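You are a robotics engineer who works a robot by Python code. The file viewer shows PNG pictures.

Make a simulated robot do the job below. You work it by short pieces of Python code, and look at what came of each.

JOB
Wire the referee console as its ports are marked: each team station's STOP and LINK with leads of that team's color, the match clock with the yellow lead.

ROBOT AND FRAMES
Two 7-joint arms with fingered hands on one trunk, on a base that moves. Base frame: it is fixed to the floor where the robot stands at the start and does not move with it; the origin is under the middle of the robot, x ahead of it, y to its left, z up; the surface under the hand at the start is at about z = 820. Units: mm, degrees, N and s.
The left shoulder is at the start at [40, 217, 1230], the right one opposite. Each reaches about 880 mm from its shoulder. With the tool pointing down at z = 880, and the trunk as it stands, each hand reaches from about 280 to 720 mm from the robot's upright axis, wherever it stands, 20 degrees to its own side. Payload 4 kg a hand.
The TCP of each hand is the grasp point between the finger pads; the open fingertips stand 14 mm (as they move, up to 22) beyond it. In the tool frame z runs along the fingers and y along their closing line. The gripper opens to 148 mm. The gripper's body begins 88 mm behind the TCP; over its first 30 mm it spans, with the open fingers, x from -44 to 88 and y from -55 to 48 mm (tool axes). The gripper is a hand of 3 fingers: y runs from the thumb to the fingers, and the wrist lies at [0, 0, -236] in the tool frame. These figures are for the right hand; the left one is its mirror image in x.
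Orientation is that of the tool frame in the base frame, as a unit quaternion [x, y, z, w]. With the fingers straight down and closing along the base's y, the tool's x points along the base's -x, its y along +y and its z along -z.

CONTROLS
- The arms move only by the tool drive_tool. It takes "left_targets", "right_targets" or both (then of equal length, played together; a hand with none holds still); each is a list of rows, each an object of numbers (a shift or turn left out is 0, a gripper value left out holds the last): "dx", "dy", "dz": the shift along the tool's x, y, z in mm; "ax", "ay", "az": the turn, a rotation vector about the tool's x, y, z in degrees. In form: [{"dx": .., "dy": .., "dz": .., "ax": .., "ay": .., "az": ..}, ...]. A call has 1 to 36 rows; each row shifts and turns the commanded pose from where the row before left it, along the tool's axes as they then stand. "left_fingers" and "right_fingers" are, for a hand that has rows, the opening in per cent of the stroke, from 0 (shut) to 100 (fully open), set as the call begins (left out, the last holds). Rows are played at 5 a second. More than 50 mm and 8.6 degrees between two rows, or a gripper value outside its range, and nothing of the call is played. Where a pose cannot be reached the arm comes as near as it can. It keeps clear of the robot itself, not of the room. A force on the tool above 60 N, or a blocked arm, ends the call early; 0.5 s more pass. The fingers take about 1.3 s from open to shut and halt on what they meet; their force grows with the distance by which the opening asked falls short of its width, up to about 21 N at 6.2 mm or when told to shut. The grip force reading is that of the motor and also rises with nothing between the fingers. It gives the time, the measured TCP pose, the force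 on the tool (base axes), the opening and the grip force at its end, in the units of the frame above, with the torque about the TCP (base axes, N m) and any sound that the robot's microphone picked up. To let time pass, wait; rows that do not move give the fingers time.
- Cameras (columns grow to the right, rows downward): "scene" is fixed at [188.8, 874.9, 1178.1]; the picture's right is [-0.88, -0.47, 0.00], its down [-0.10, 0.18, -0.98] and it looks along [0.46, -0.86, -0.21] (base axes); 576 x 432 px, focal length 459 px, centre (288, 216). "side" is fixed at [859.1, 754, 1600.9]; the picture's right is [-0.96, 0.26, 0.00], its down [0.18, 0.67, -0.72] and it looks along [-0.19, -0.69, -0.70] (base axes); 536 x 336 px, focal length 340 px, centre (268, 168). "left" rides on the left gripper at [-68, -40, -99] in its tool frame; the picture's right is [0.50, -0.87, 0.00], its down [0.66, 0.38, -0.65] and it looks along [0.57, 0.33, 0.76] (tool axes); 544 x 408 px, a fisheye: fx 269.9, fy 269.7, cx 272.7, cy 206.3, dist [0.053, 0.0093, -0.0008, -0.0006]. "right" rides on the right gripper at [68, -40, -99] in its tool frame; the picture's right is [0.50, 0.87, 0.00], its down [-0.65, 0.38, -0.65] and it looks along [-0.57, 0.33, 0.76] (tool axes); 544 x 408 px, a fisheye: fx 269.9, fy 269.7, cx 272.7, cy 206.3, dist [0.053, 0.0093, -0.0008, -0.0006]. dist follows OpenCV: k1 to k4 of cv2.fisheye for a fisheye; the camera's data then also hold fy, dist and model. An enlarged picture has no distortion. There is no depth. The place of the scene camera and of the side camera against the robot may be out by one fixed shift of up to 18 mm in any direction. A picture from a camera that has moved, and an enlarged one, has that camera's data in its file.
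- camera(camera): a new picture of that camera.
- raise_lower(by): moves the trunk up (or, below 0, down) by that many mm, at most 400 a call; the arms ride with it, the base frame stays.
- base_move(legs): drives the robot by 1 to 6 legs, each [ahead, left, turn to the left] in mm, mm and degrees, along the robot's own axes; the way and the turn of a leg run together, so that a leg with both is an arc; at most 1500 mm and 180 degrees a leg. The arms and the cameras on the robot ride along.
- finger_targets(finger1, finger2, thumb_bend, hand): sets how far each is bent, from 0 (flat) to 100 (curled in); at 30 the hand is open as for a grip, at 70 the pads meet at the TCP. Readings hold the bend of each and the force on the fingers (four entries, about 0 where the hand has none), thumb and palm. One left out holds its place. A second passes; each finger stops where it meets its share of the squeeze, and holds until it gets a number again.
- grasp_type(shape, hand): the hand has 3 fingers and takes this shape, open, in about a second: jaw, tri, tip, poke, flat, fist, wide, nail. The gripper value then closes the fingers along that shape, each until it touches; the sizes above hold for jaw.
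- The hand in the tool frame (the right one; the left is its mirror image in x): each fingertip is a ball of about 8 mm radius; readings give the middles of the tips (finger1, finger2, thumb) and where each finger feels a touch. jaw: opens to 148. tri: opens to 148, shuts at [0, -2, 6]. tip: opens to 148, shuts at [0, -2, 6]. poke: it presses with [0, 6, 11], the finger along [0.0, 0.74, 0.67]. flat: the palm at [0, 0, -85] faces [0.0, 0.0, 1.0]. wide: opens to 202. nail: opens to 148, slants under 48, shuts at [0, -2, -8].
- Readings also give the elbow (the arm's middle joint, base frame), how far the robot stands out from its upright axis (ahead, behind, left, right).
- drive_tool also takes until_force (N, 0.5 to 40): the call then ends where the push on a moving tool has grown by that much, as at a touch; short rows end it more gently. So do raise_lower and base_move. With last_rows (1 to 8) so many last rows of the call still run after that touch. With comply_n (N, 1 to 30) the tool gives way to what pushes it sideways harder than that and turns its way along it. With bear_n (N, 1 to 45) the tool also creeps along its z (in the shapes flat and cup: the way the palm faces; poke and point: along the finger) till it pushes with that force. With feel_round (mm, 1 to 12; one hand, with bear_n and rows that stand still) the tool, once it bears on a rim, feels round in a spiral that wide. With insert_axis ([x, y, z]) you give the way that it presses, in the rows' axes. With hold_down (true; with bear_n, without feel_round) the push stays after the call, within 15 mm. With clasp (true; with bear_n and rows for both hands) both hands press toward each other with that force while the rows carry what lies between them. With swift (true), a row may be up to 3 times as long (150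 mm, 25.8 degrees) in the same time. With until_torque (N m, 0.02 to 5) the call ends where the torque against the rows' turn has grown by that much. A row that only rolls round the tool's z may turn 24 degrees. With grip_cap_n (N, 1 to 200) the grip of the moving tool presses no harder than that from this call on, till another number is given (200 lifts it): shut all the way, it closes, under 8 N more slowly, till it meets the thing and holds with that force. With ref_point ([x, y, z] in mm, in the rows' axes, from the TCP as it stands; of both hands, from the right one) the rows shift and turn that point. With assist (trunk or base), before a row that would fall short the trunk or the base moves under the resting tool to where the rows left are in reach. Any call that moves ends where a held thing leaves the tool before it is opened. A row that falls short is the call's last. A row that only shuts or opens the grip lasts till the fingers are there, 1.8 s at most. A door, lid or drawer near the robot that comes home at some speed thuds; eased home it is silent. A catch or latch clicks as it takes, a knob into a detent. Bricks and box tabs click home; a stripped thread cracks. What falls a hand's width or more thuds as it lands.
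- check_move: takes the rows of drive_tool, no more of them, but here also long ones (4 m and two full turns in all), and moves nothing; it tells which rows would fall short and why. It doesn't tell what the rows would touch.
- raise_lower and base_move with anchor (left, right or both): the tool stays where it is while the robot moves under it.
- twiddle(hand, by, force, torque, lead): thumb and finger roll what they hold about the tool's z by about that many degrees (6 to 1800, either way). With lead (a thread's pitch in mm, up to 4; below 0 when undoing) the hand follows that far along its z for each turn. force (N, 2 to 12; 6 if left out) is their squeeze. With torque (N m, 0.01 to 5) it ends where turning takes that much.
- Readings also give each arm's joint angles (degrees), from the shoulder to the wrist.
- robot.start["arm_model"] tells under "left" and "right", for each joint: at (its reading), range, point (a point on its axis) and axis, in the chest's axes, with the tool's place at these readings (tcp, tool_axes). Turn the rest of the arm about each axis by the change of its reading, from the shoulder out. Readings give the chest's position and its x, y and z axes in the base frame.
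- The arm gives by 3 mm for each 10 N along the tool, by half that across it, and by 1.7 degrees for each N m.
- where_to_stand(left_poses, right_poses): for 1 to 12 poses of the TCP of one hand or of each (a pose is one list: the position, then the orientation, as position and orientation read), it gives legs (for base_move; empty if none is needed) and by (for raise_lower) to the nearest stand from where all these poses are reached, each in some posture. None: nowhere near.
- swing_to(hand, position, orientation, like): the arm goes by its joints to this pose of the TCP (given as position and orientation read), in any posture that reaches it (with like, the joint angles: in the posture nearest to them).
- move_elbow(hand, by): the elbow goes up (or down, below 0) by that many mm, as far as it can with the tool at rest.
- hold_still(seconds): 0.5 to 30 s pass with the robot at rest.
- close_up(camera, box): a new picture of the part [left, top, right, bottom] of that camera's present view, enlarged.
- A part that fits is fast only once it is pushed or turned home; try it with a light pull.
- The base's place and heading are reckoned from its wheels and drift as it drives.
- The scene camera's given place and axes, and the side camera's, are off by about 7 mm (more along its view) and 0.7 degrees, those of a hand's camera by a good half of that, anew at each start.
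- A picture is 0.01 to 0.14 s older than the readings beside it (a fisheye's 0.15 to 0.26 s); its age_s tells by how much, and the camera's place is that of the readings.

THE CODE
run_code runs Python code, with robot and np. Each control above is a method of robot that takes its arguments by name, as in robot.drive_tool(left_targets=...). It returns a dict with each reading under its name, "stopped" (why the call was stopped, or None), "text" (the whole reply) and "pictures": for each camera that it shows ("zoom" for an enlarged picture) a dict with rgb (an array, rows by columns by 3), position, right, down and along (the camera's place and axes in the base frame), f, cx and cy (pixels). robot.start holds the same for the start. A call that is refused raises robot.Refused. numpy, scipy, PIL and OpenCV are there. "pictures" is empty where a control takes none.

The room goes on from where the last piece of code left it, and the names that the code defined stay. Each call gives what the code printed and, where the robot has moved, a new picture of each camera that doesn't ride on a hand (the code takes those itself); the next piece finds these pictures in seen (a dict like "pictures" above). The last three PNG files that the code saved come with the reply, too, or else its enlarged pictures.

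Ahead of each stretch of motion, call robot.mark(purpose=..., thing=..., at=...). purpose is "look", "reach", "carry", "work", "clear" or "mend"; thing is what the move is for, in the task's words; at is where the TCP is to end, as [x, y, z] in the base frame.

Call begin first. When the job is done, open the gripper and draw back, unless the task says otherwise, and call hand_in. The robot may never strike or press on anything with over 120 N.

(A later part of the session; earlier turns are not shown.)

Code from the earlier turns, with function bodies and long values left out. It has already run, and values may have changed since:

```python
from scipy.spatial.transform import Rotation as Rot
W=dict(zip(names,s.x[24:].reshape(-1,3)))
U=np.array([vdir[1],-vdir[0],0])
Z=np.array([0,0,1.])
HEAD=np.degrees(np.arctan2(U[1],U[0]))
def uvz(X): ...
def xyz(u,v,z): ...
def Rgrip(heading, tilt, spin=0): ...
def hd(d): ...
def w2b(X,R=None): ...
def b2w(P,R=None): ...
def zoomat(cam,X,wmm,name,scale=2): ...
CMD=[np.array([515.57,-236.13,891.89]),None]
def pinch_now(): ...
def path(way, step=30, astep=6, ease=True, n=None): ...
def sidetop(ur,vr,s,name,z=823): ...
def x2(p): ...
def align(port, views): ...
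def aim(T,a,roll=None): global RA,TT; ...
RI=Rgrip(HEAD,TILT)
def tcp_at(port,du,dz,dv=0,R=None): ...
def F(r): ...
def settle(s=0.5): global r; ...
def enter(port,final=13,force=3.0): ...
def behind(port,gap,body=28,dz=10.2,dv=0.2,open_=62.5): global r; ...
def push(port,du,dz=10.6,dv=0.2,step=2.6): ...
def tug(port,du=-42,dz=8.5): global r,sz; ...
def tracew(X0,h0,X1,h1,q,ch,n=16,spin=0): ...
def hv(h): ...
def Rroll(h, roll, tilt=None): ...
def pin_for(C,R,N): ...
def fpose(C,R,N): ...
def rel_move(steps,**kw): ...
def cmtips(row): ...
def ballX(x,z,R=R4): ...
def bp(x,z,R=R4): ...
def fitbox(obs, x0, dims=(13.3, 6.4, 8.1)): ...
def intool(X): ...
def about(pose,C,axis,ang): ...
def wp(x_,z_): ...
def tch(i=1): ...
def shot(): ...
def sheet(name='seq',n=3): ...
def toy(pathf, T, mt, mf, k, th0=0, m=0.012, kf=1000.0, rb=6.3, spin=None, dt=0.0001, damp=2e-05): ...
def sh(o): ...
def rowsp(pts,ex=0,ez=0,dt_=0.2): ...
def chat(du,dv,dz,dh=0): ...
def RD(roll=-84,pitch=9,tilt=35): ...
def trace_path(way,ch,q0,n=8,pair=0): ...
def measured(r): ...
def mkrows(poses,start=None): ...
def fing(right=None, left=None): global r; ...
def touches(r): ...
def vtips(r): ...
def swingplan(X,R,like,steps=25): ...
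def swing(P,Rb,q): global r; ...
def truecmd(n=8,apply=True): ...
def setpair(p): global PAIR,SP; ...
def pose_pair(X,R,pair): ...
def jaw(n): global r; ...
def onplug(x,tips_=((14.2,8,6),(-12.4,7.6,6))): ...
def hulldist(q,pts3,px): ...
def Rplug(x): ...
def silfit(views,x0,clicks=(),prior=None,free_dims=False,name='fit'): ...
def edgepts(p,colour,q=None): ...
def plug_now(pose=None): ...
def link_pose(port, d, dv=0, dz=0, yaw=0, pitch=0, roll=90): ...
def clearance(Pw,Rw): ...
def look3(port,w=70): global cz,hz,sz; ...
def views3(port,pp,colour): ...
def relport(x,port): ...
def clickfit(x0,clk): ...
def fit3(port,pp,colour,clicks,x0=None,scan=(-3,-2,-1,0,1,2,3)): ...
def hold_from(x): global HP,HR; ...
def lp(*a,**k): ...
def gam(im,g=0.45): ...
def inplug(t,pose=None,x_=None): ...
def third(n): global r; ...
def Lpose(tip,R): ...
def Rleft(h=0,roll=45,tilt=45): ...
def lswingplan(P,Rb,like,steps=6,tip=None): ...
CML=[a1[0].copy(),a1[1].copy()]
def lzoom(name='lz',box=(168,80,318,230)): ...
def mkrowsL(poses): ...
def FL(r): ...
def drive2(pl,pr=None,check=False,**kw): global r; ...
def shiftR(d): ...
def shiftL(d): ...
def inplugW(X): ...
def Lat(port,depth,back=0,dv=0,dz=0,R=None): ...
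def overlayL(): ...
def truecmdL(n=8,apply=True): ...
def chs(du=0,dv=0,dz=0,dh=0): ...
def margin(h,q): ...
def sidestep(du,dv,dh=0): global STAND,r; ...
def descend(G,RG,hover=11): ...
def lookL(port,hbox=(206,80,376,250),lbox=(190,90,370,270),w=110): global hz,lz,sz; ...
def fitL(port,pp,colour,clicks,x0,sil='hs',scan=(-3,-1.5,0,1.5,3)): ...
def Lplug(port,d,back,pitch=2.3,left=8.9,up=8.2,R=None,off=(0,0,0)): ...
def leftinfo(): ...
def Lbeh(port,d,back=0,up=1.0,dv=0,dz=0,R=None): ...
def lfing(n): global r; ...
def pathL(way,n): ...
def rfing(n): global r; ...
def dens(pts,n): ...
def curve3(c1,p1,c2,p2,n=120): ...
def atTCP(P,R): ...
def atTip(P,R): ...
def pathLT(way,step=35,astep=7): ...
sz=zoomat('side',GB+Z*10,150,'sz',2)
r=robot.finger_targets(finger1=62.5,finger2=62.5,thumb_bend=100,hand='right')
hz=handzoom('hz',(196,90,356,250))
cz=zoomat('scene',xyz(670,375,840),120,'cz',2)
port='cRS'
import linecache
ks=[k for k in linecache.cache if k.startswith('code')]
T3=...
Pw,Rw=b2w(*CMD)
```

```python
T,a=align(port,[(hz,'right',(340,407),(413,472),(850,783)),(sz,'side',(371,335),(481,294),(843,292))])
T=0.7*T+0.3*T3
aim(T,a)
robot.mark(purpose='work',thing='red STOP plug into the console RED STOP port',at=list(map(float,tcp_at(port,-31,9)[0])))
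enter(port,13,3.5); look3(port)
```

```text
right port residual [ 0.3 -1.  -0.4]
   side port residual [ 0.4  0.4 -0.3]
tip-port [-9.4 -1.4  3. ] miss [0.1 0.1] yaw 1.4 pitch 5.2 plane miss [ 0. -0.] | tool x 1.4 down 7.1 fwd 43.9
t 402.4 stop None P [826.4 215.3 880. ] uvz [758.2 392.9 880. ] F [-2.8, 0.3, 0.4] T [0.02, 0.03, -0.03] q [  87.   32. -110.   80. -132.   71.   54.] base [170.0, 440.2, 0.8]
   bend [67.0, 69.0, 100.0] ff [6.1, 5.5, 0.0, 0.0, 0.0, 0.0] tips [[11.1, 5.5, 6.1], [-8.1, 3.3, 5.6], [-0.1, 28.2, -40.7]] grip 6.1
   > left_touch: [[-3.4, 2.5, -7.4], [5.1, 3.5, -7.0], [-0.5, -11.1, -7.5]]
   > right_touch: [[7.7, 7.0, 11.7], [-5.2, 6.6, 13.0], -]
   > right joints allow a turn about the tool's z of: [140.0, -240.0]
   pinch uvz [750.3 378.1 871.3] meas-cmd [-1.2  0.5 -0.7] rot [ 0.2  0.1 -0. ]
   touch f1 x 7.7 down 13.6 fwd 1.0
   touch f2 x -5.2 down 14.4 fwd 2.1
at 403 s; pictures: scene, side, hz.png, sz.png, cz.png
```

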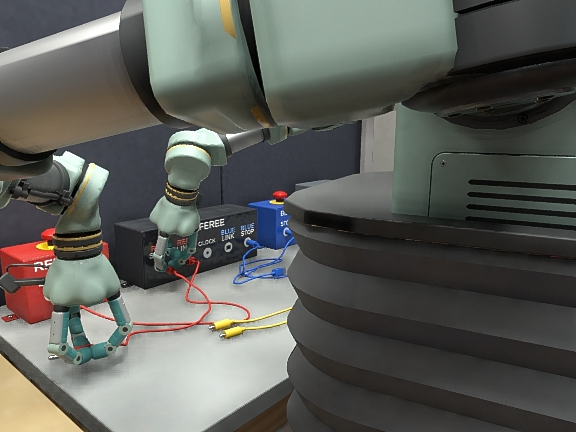

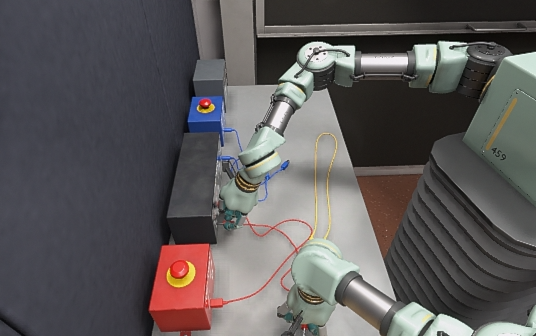

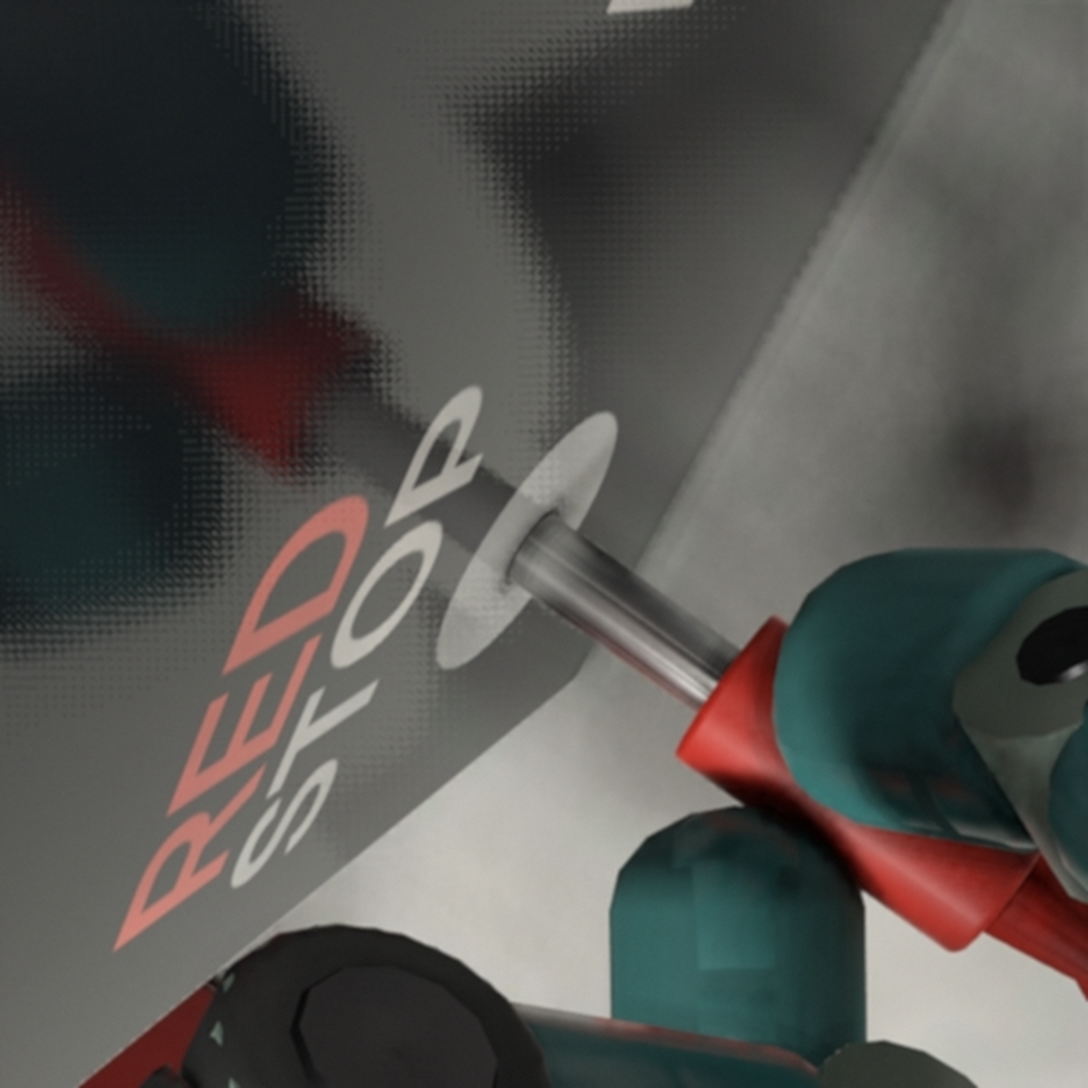

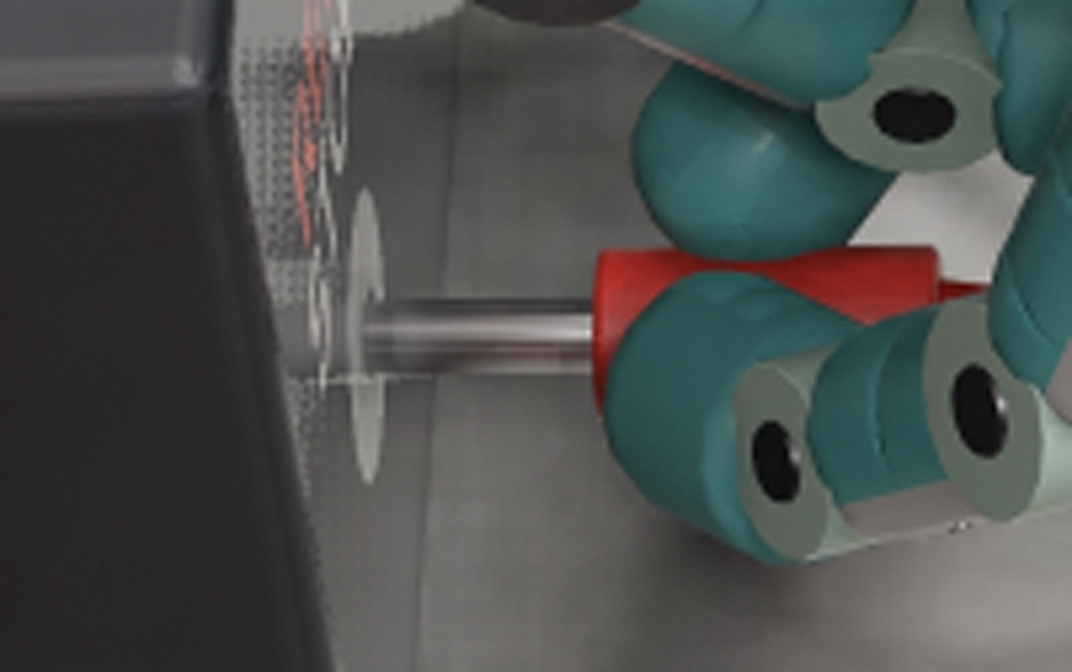

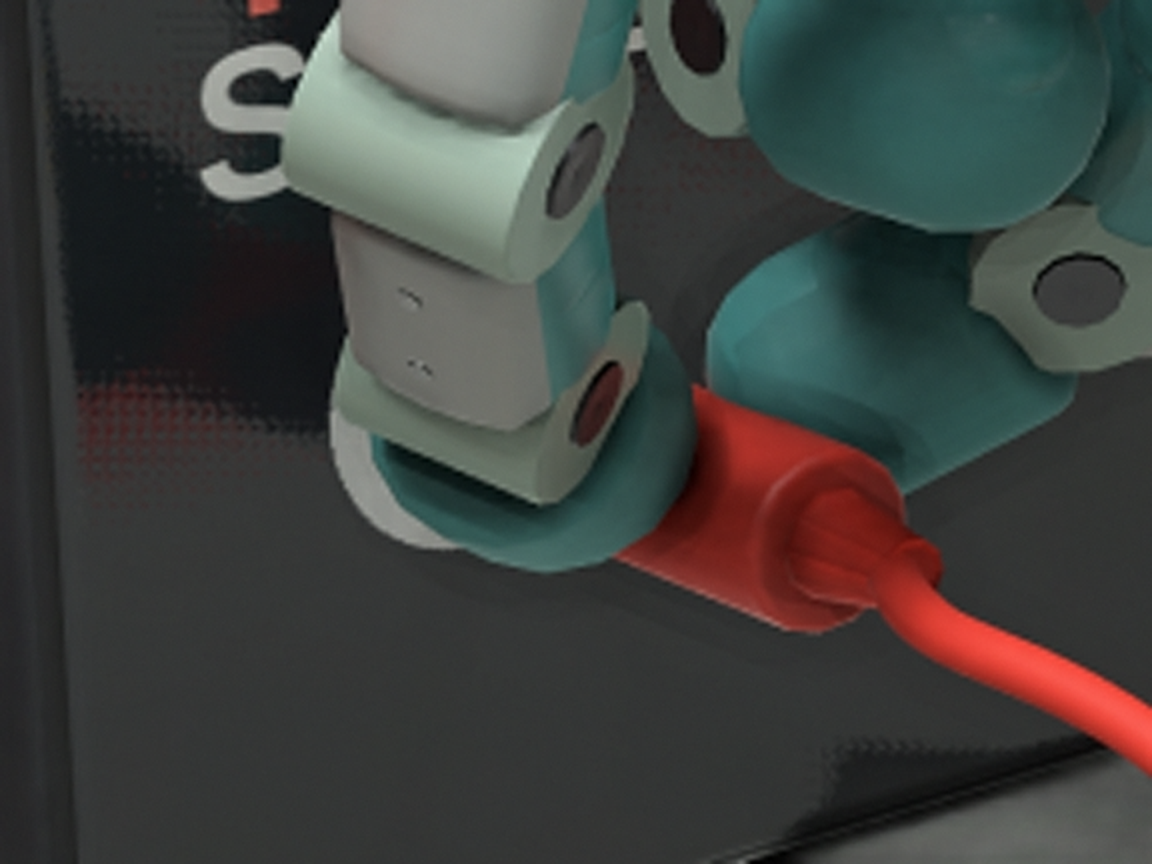

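```python
behind(port,18.6); look3(port)
```

```text
t 405.1 stop None P [800.2 217.4 872.9] uvz [732.2 389.1 872.9] F [-0.2, -0.4, 0.0] T [-0.03, -0.01, -0.03] q [  87.   36. -114.   97. -156.   72.   75.] base [170.1, 440.2, 0.8]
   bend [62.0, 62.0, 100.0] ff [0.1, 0.0, 0.0, 0.1, 0.1, 0.1] tips [[20.1, 10.4, 6.0], [-19.9, 11.7, 6.0], [-0.1, 29.2, -37.6]] grip 0.1
   > left_touch: [[-2.6, 2.3, -7.3], [4.9, 3.6, -8.0], [0.2, -11.8, -8.5]]
   > right joints allow a turn about the tool's z of: [110.0, -270.0]
   pinch uvz [728.1 374.4 863.7] meas-cmd [-0.5 -0.8 -1. ] rot [0.2 0.1 0. ]
   tcp-port [-53.9  -0.7   9.2]
at 405 s; pictures: scene, side, hz.png, sz.png, cz.png
```

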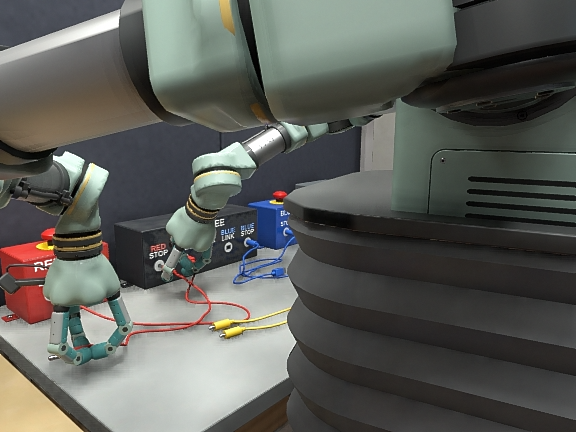

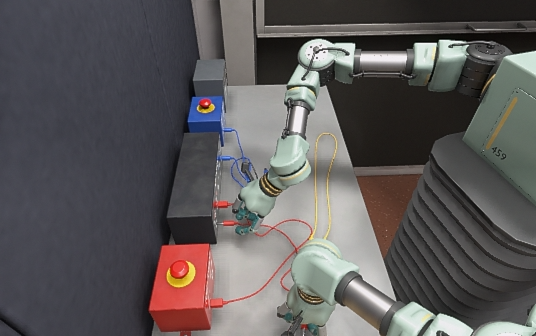

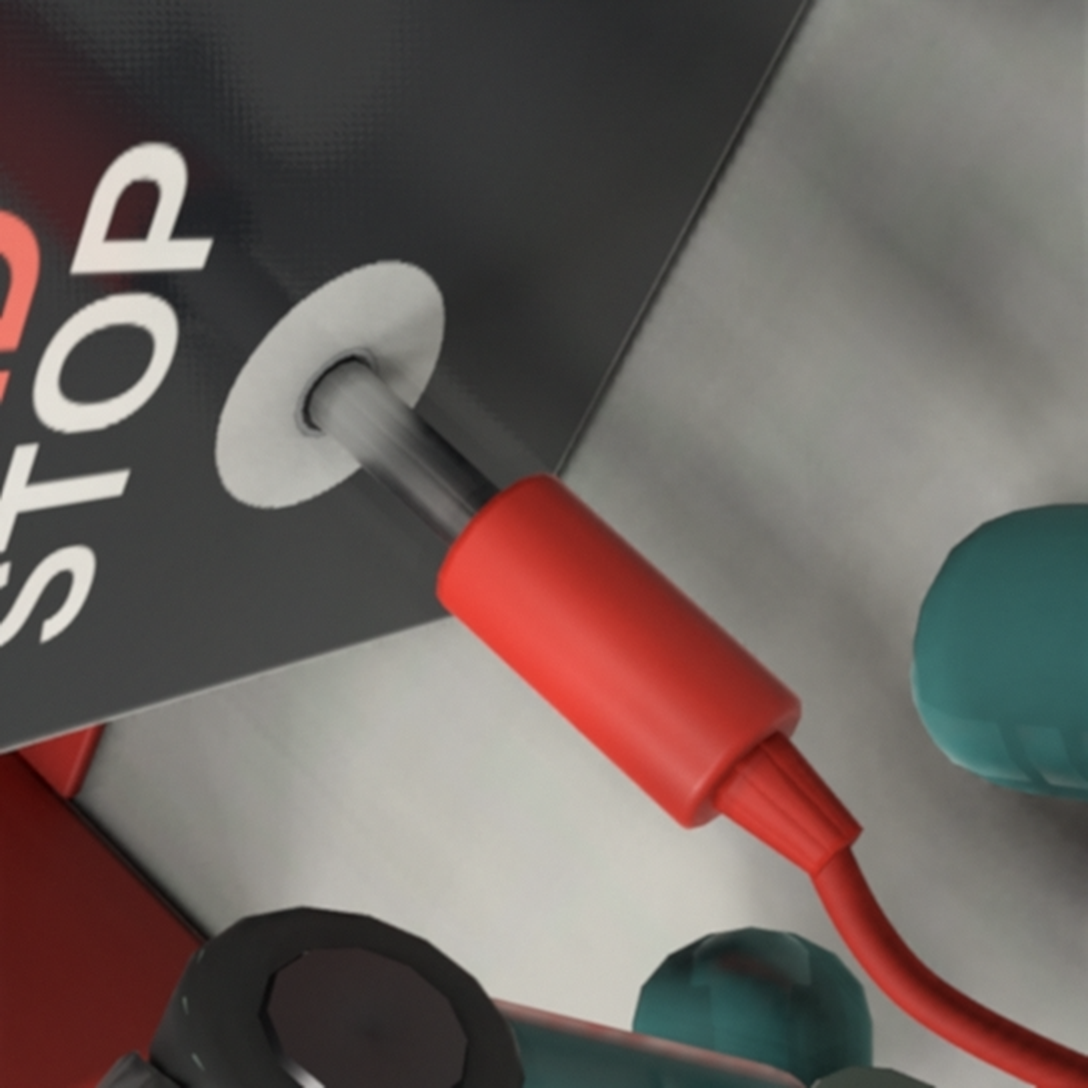

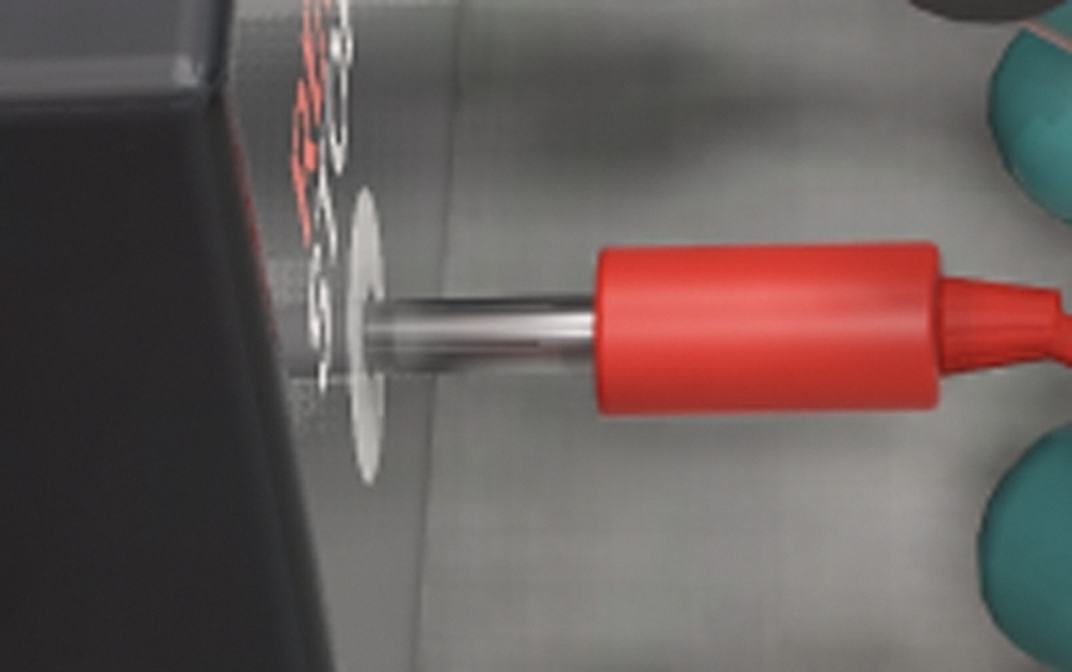

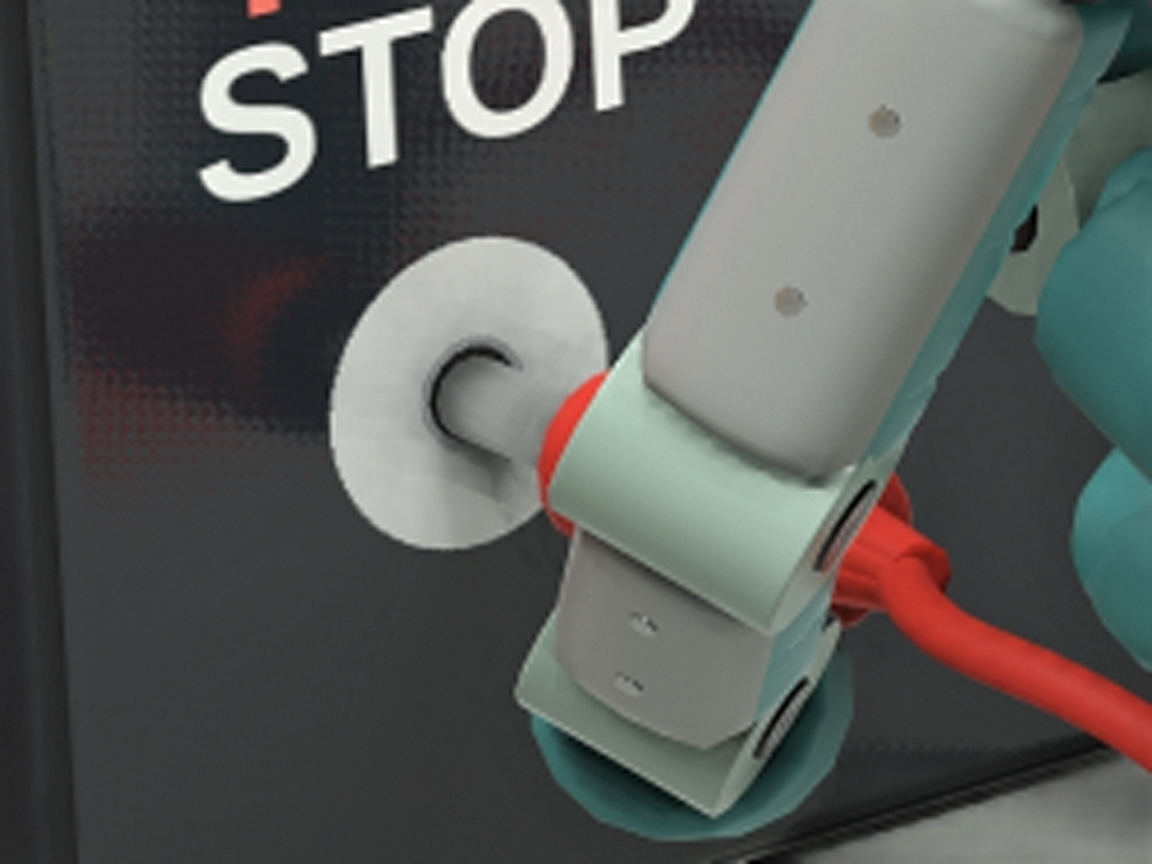

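```python
rfing(70)
tp=r.get('right_touch')
if tp and all(not isinstance(x,str) and x is not None for x in tp[:2]):
    push(port,-29.5,dz=11.3,dv=0.4)
look3(port)
```

```text
t 406.4 [69.0, 68.0, 100.0] [[8.4, 2.7, 7.3], [-9.3, 3.4, 7.1]] ff [6.1, 3.7, 0.0, 0.1, 0.1, 0.0]
   touch f1 x 3.3 down 8.2 fwd 1.9
   touch f2 x -3.9 down 8.9 fwd 2.3
   force u,v,z [-1.2  0.   0.1]
t 409.1 stop None P [820.7 214.7 873.7] uvz [752.8 391.  873.7] F [-10.2, 2.2, -0.2] T [0.03, 0.1, 0.01] q [  86.   34. -113.   91. -152.   69.   71.] base [170.1, 440.2, 0.8]
   bend [69.0, 69.0, 100.0] ff [7.9, 8.0, 0.0, 0.0, 0.0, 0.0] tips [[8.4, 2.7, 7.3], [-8.7, 3.3, 7.1], [0.3, 27.8, -39.2]] grip 8.2
   > left_touch: [[-3.1, 2.1, -7.3], [5.2, 4.0, -7.9], [0.0, -12.6, -8.0]]
   > right_touch: [[5.2, 1.0, 8.3], [-5.0, 1.0, 8.7], -]
   > right joints allow a turn about the tool's z of: [120.0, -270.0]
   > heard: snap
   pinch uvz [747.5 375.8 864.8] meas-cmd [-4.6  1.4 -1. ] rot [ 0.3  0.7 -0. ]
   touch f1 x 5.2 down 7.4 fwd 3.9
   touch f2 x -5.0 down 7.7 fwd 4.2
   force u,v,z [-9.5 -0.5 -0.8]
at 409 s; pictures: scene, side, hz.png, sz.png, cz.png
```

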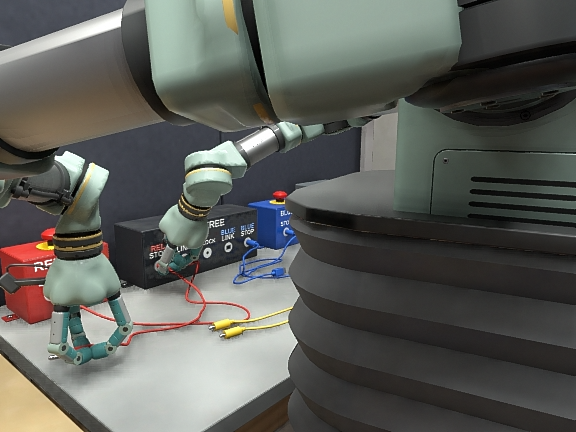

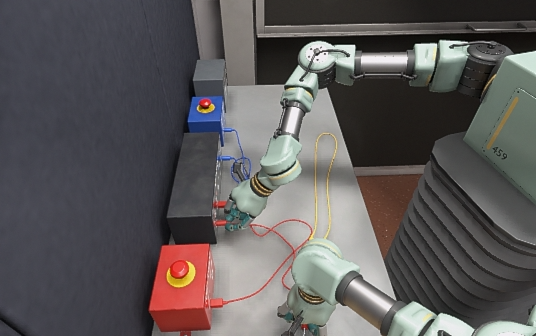

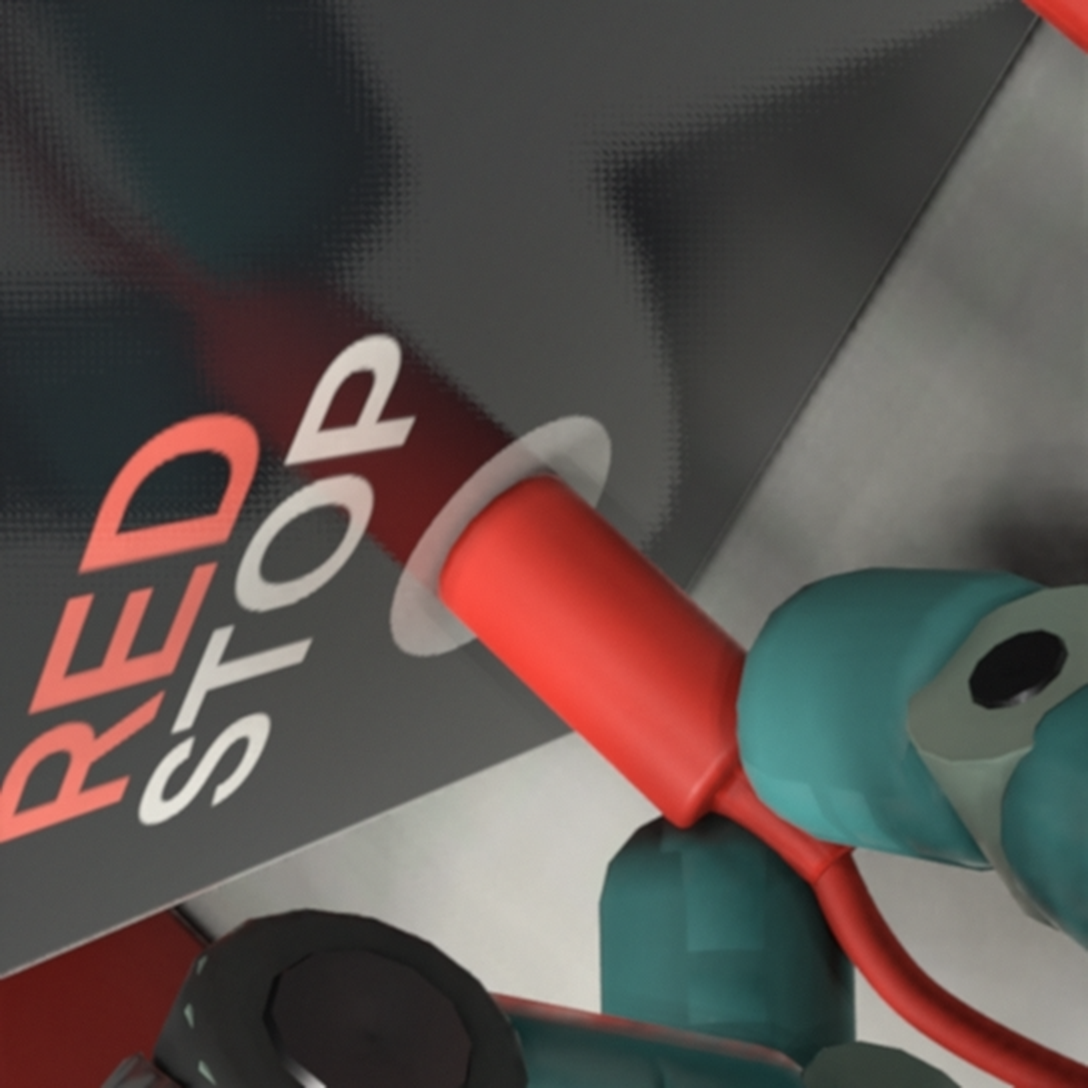

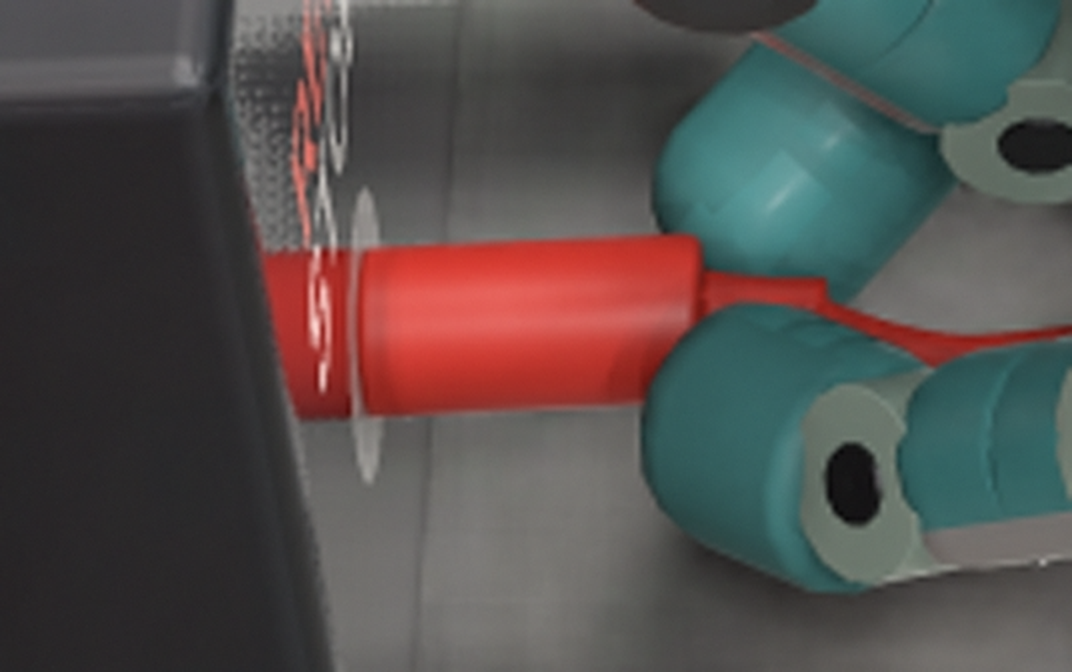

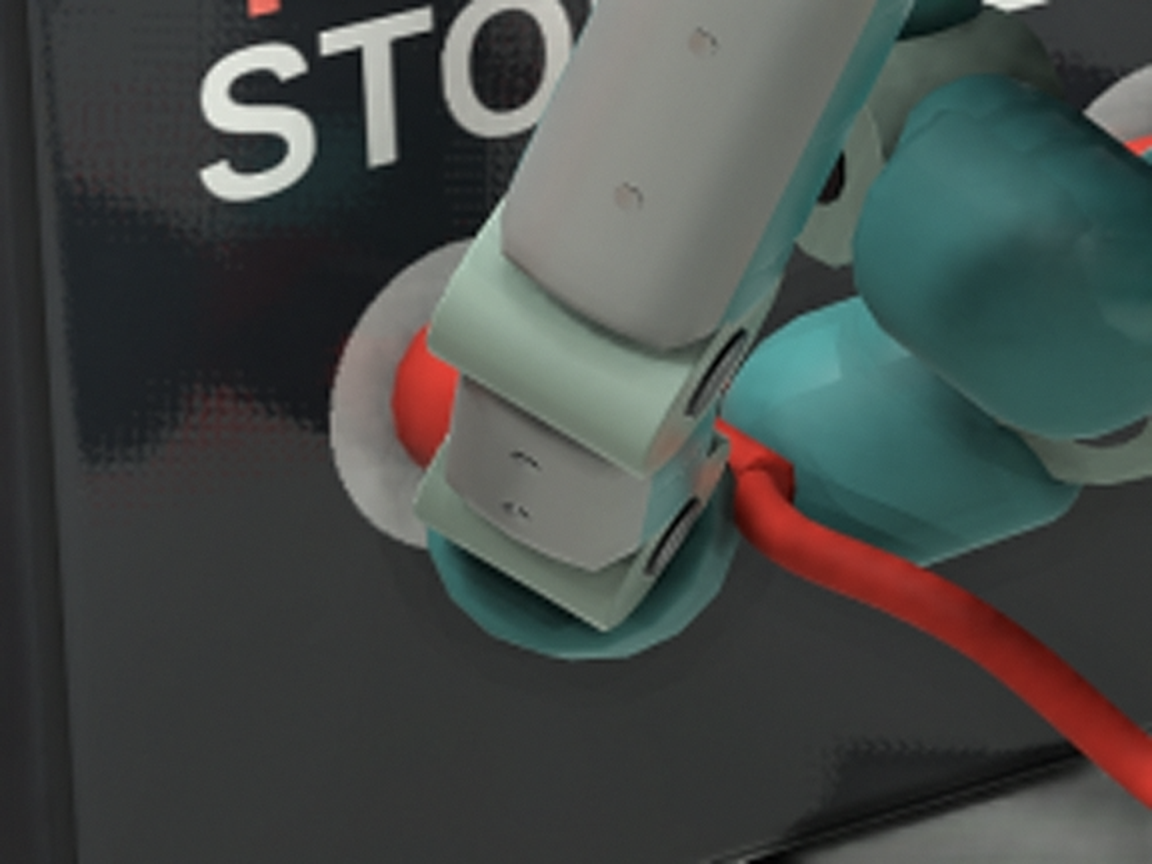

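```python
tug(port)
tv=sidetop((480,800),(250,700),2,'tv')
m2=zoomat('scene',xyz(620,540,835),380,'m2',2)
print(r['left_joint angles'],r['left_opening'] if 'left_opening' in r else '',[l for l in r['text'].split('\n') if 'allow' in l])
```

```text
t 411.0 stop None P [811.  218.7 871.4] uvz [742.5 392.8 871.4] F [-3.5, 1.6, -0.5] T [0.03, 0.01, -0.03] q [  86.   35. -114.   94. -154.   71.   74.] base [169.9, 440.3, 0.8]
   bend [69.0, 70.0, 100.0] ff [4.5, 1.4, 0.0, 0.0, 0.1, 0.0] tips [[8.2, 3.3, 7.5], [-7.3, -2.6, 6.6], [-0.2, 27.6, -41.6]] grip 3.3
   > left_touch: [[-2.9, 2.2, -7.2], [4.9, 3.6, -8.3], [0.0, -13.1, -8.6]]
   > right_touch: [[4.4, -0.4, 9.7], [-1.3, -1.6, 8.3], -]
   > right joints allow a turn about the tool's z of: [110.0, -270.0]
   pinch uvz [737.2 377.  861.4] meas-cmd [-2.3  2.1 -1.6] rot [ 0.2  0.3 -0. ]
   force u,v,z [ 1.9 -0.2  0.5]
[79.3, 15.7, -100.3, 79.1, -124.4, 89.4, 18.2]  []
at 412 s; pictures: scene, side, sz.png, tv.png, m2.png
```

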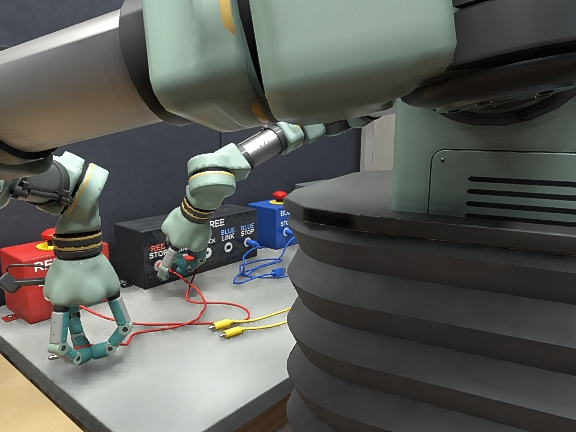

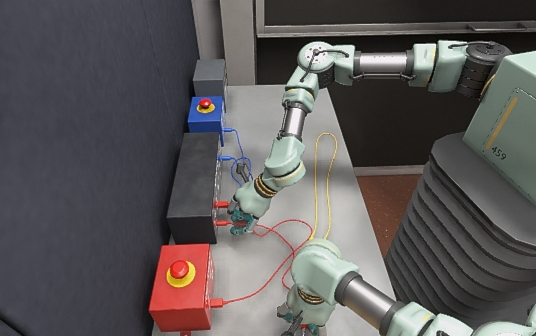

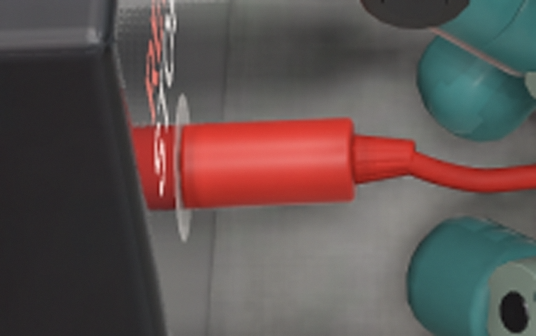

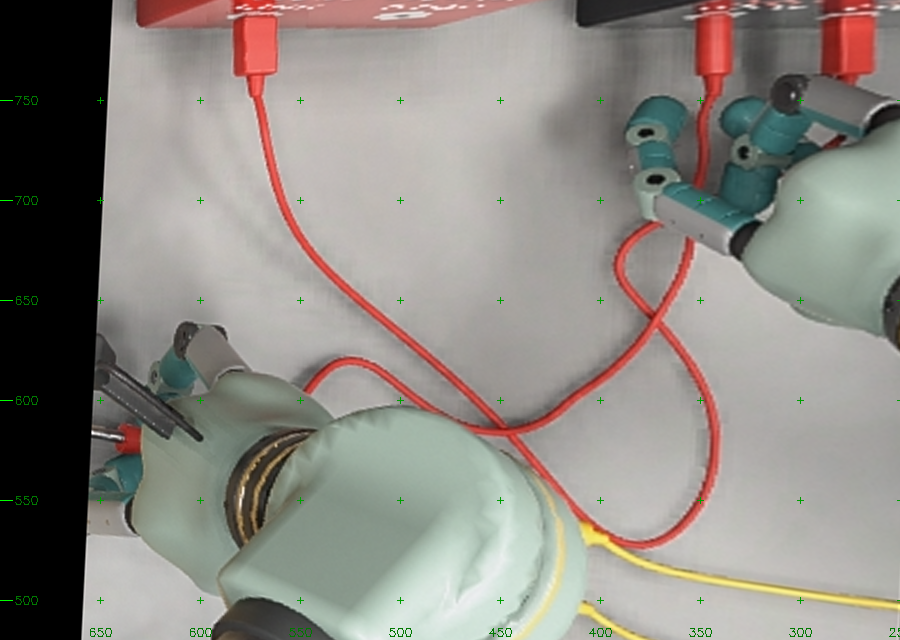

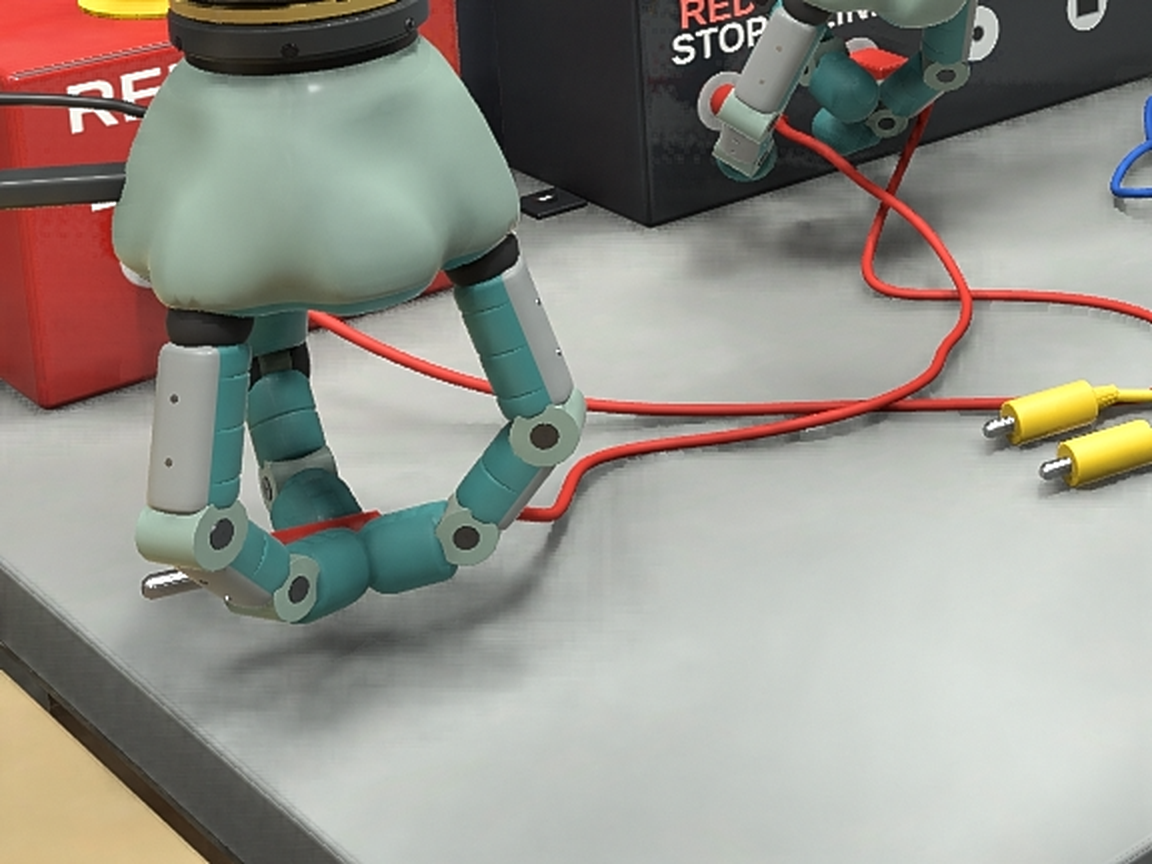

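```python
truecmd(); truecmdL()
P0,R0=b2w(*CML); print(uvz(P0),hd(-R0[:,0])-HEAD, r['left_fingertips'])
rz=lambda a:Rot.from_euler('z',a,degrees=True).as_matrix()
pl=pathLT([(xyz(597,612,841),rz(-24)@R0),(xyz(610,572,832),rz(-55)@R0)],step=16,astep=7); n=len(pl); print(n)
X,Rr0=pinch_now()
pr=path([(X-U*14+Z*26,Rr0),(xyz(680,385,925),Rgrip(HEAD+5,35))],n=n)
drive2(pl,pr,check=True)
```

```text
true cmd - CMD [-0.  -0.7 -1.5] sd 0.25
   true left cmd - CML [ 0.3 -0.2  0.4] sd 0.23
[575.3 631.8 840.4] 82.69838078500928 [[-5.0, 6.5, -11.1], [7.6, 7.5, -8.9], [0.4, -16.6, -7.4]]
10
check: every row is in reach
left fingertips at the last pose, as now bent (base frame): [[729.0, 444.0, 842.0], [717.0, 442.0, 841.0], [730.0, 420.0, 839.0]]
right fingertips at the last pose, as now bent (base frame): [[749.0, 222.0, 924.0], [754.0, 257.0, 924.0], [712.0, 245.0, 951.0]]
at 412 s; pictures: scene, side
```

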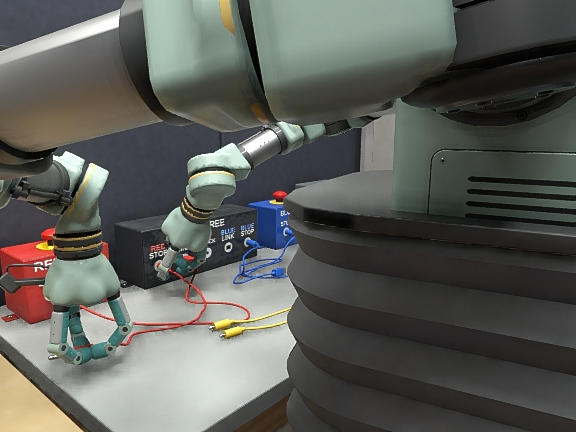

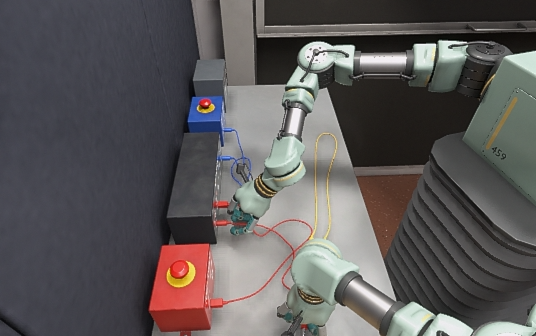

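```python
pl=pathLT([(xyz(597,612,841),rz(-30)@R0),(xyz(612,572,830),rz(-73)@R0)],step=16,astep=7); n=len(pl); print(n)
pr=path([(X-U*14+Z*26,Rr0),(xyz(680,385,925),Rgrip(HEAD+5,35))],n=n)
drive2(pl,pr,check=True)
robot.mark(purpose='carry',thing='other red STOP plug, to the table before the red station',at=list(map(float,pl[-1][0]-Z*10)))
drive2(pl,pr)
m2=zoomat('scene',xyz(610,540,835),300,'m2',2); tv=sidetop((480,800),(300,700),2,'tv')
```

```text
14
check: every row is in reach
left fingertips at the last pose, as now bent (base frame): [[733.0, 442.0, 841.0], [721.0, 444.0, 840.0], [727.0, 419.0, 838.0]]
right fingertips at the last pose, as now bent (base frame): [[749.0, 222.0, 924.0], [754.0, 257.0, 924.0], [712.0, 245.0, 951.0]]
t 415.7 stop None P [729.1 436.8 830. ] uvz [614.3 587.3 830. ] F [0.1, -0.1, 0.4] T [0.03, 0.02, -0.03] q [  82.    3. -108.   63. -113.   82.  -56.] base [170.1, 440.2, 0.8]
   bend [75.0, 74.0, 58.0] ff [22.0, 17.6, 0.0, 0.0, 26.7, 0.0] tips [[-5.0, 6.5, -11.1], [7.6, 7.5, -8.9], [0.4, -16.6, -7.4]] grip 21.2
   > left_touch: [[-3.2, 1.8, -6.9], [5.0, 2.8, -8.8], [-0.1, -13.3, -7.9]]
   > left joints allow a turn about the tool's z of: [110.0, -250.0]
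   > right joints allow a turn about the tool's z of: [110.0, -270.0]
   left meas-cmd [0.7 0.2 0. ] | right [ 0.2 -0.1 -0.7] ff [0.0, 0.0, 0.0, 0.0, 0.1, 0.1]
   left force u,v,z [ 0.1 -0.1  0.4] ff [22.0, 17.6, 0.0, 0.0, 26.7, 0.0] touch [[-3.2, 1.8, -6.9], [5.0, 2.8, -8.8], [-0.1, -13.3, -7.9]]
   force u,v,z [ 0.1  0.1 -0.2]
at 416 s; pictures: scene, side, m2.png, tv.png
```

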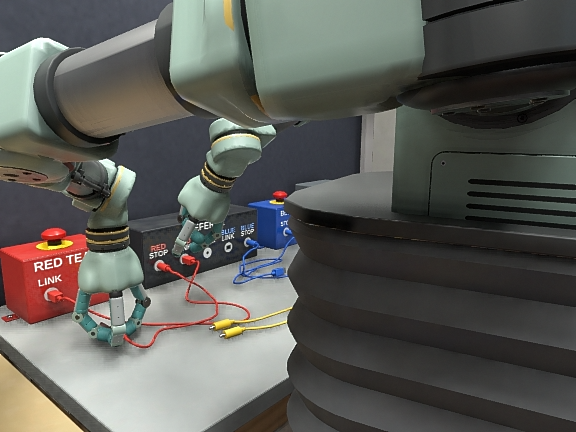

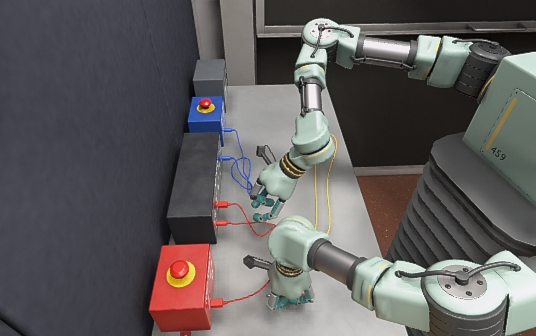

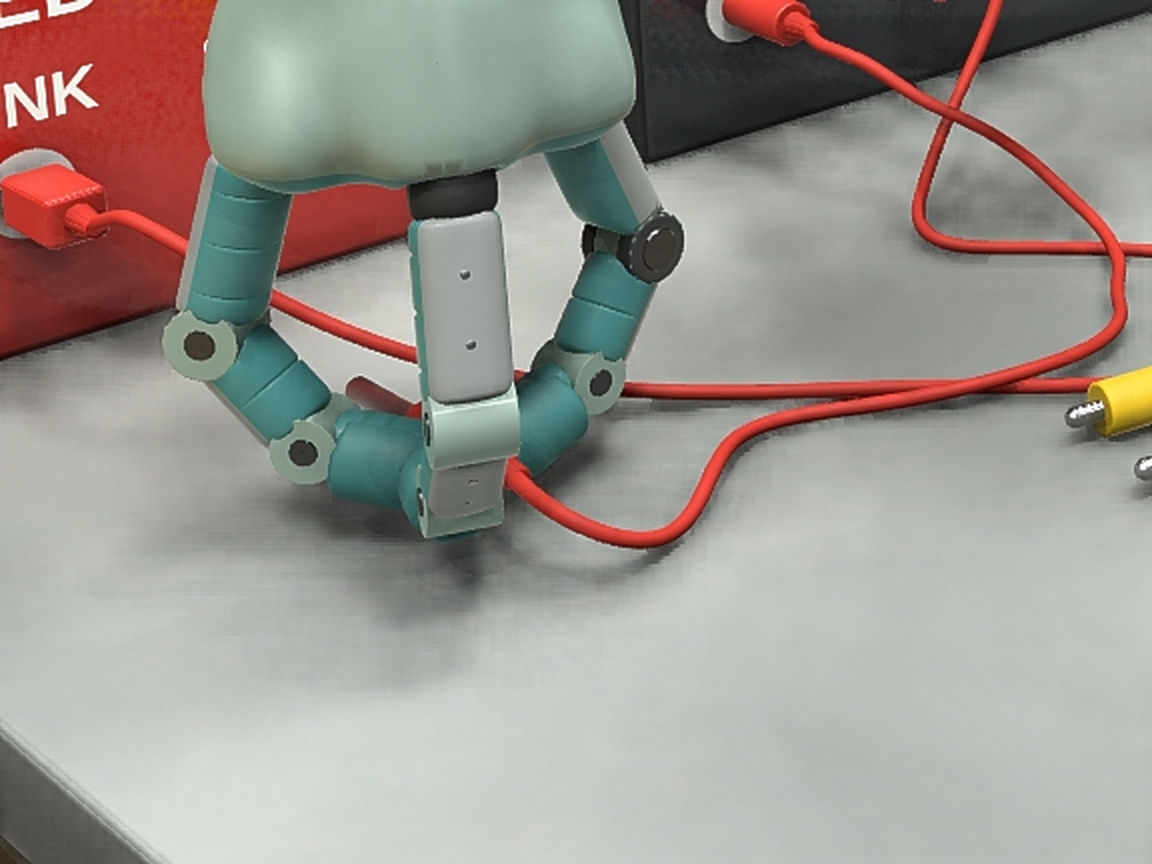

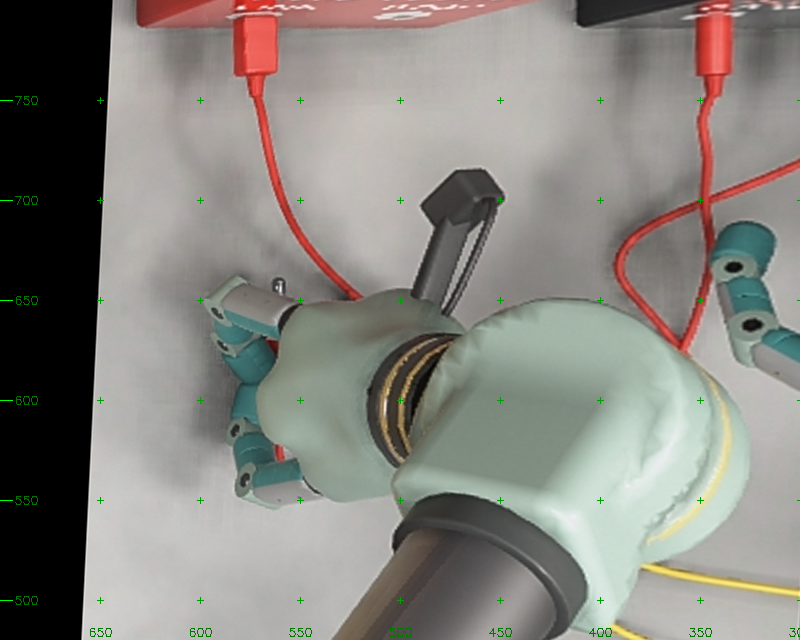

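```python
P0,R0=b2w(*CML)
drive2([w2b(P0-Z*k,R0) for k in (3,6,8,9.5,10.5,11.5,12.5)],until_force=2.0)
m2=zoomat('scene',xyz(610,560,835),160,'m2',2)
```

```text
t 417.8 stop stopped in row 7 (left hand): the force on the tool changed by as much as was asked; the commanded pose now lies on the row's line, as far along as the tool got P [727.6 437.8 820.7] uvz [612.7 588.  820.7] F [-0.1, 0.0, 0.8] T [-0.02, 0.02, 0.01] q [  81.    2. -108.   62. -113.   82.  -56.] base [170.1, 440.2, 0.8]
   bend [75.0, 75.0, 58.0] ff [22.3, 17.5, 0.1, 0.0, 27.1, 0.0] tips [[-5.0, 6.5, -11.1], [7.6, 7.5, -8.9], [0.4, -16.6, -7.4]] grip 21.3
   > left_touch: [[-3.0, 2.1, -7.2], [5.1, 3.2, -8.1], [0.2, -13.1, -7.7]]
   > left joints allow a turn about the tool's z of: [110.0, -250.0]
   > stopped in row 7 (left hand): the force on the tool changed by as much as was asked; the commanded pose now lies on the row's line, as far along as the tool got
   left meas-cmd [-1.   0.8  3.2] | right [ 0.5  0.  -0.9] ff [0.0, 0.0, 0.0, 0.0, 0.0, 0.0]
   left force u,v,z [-0.1 -0.   0.8] ff [22.3, 17.5, 0.1, 0.0, 27.1, 0.0] touch [[-3.0, 2.1, -7.2], [5.1, 3.2, -8.1], [0.2, -13.1, -7.7]]
   force u,v,z [ 0.5 -0.3  0.2]
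at 418 s; pictures: scene, side, m2.png
```

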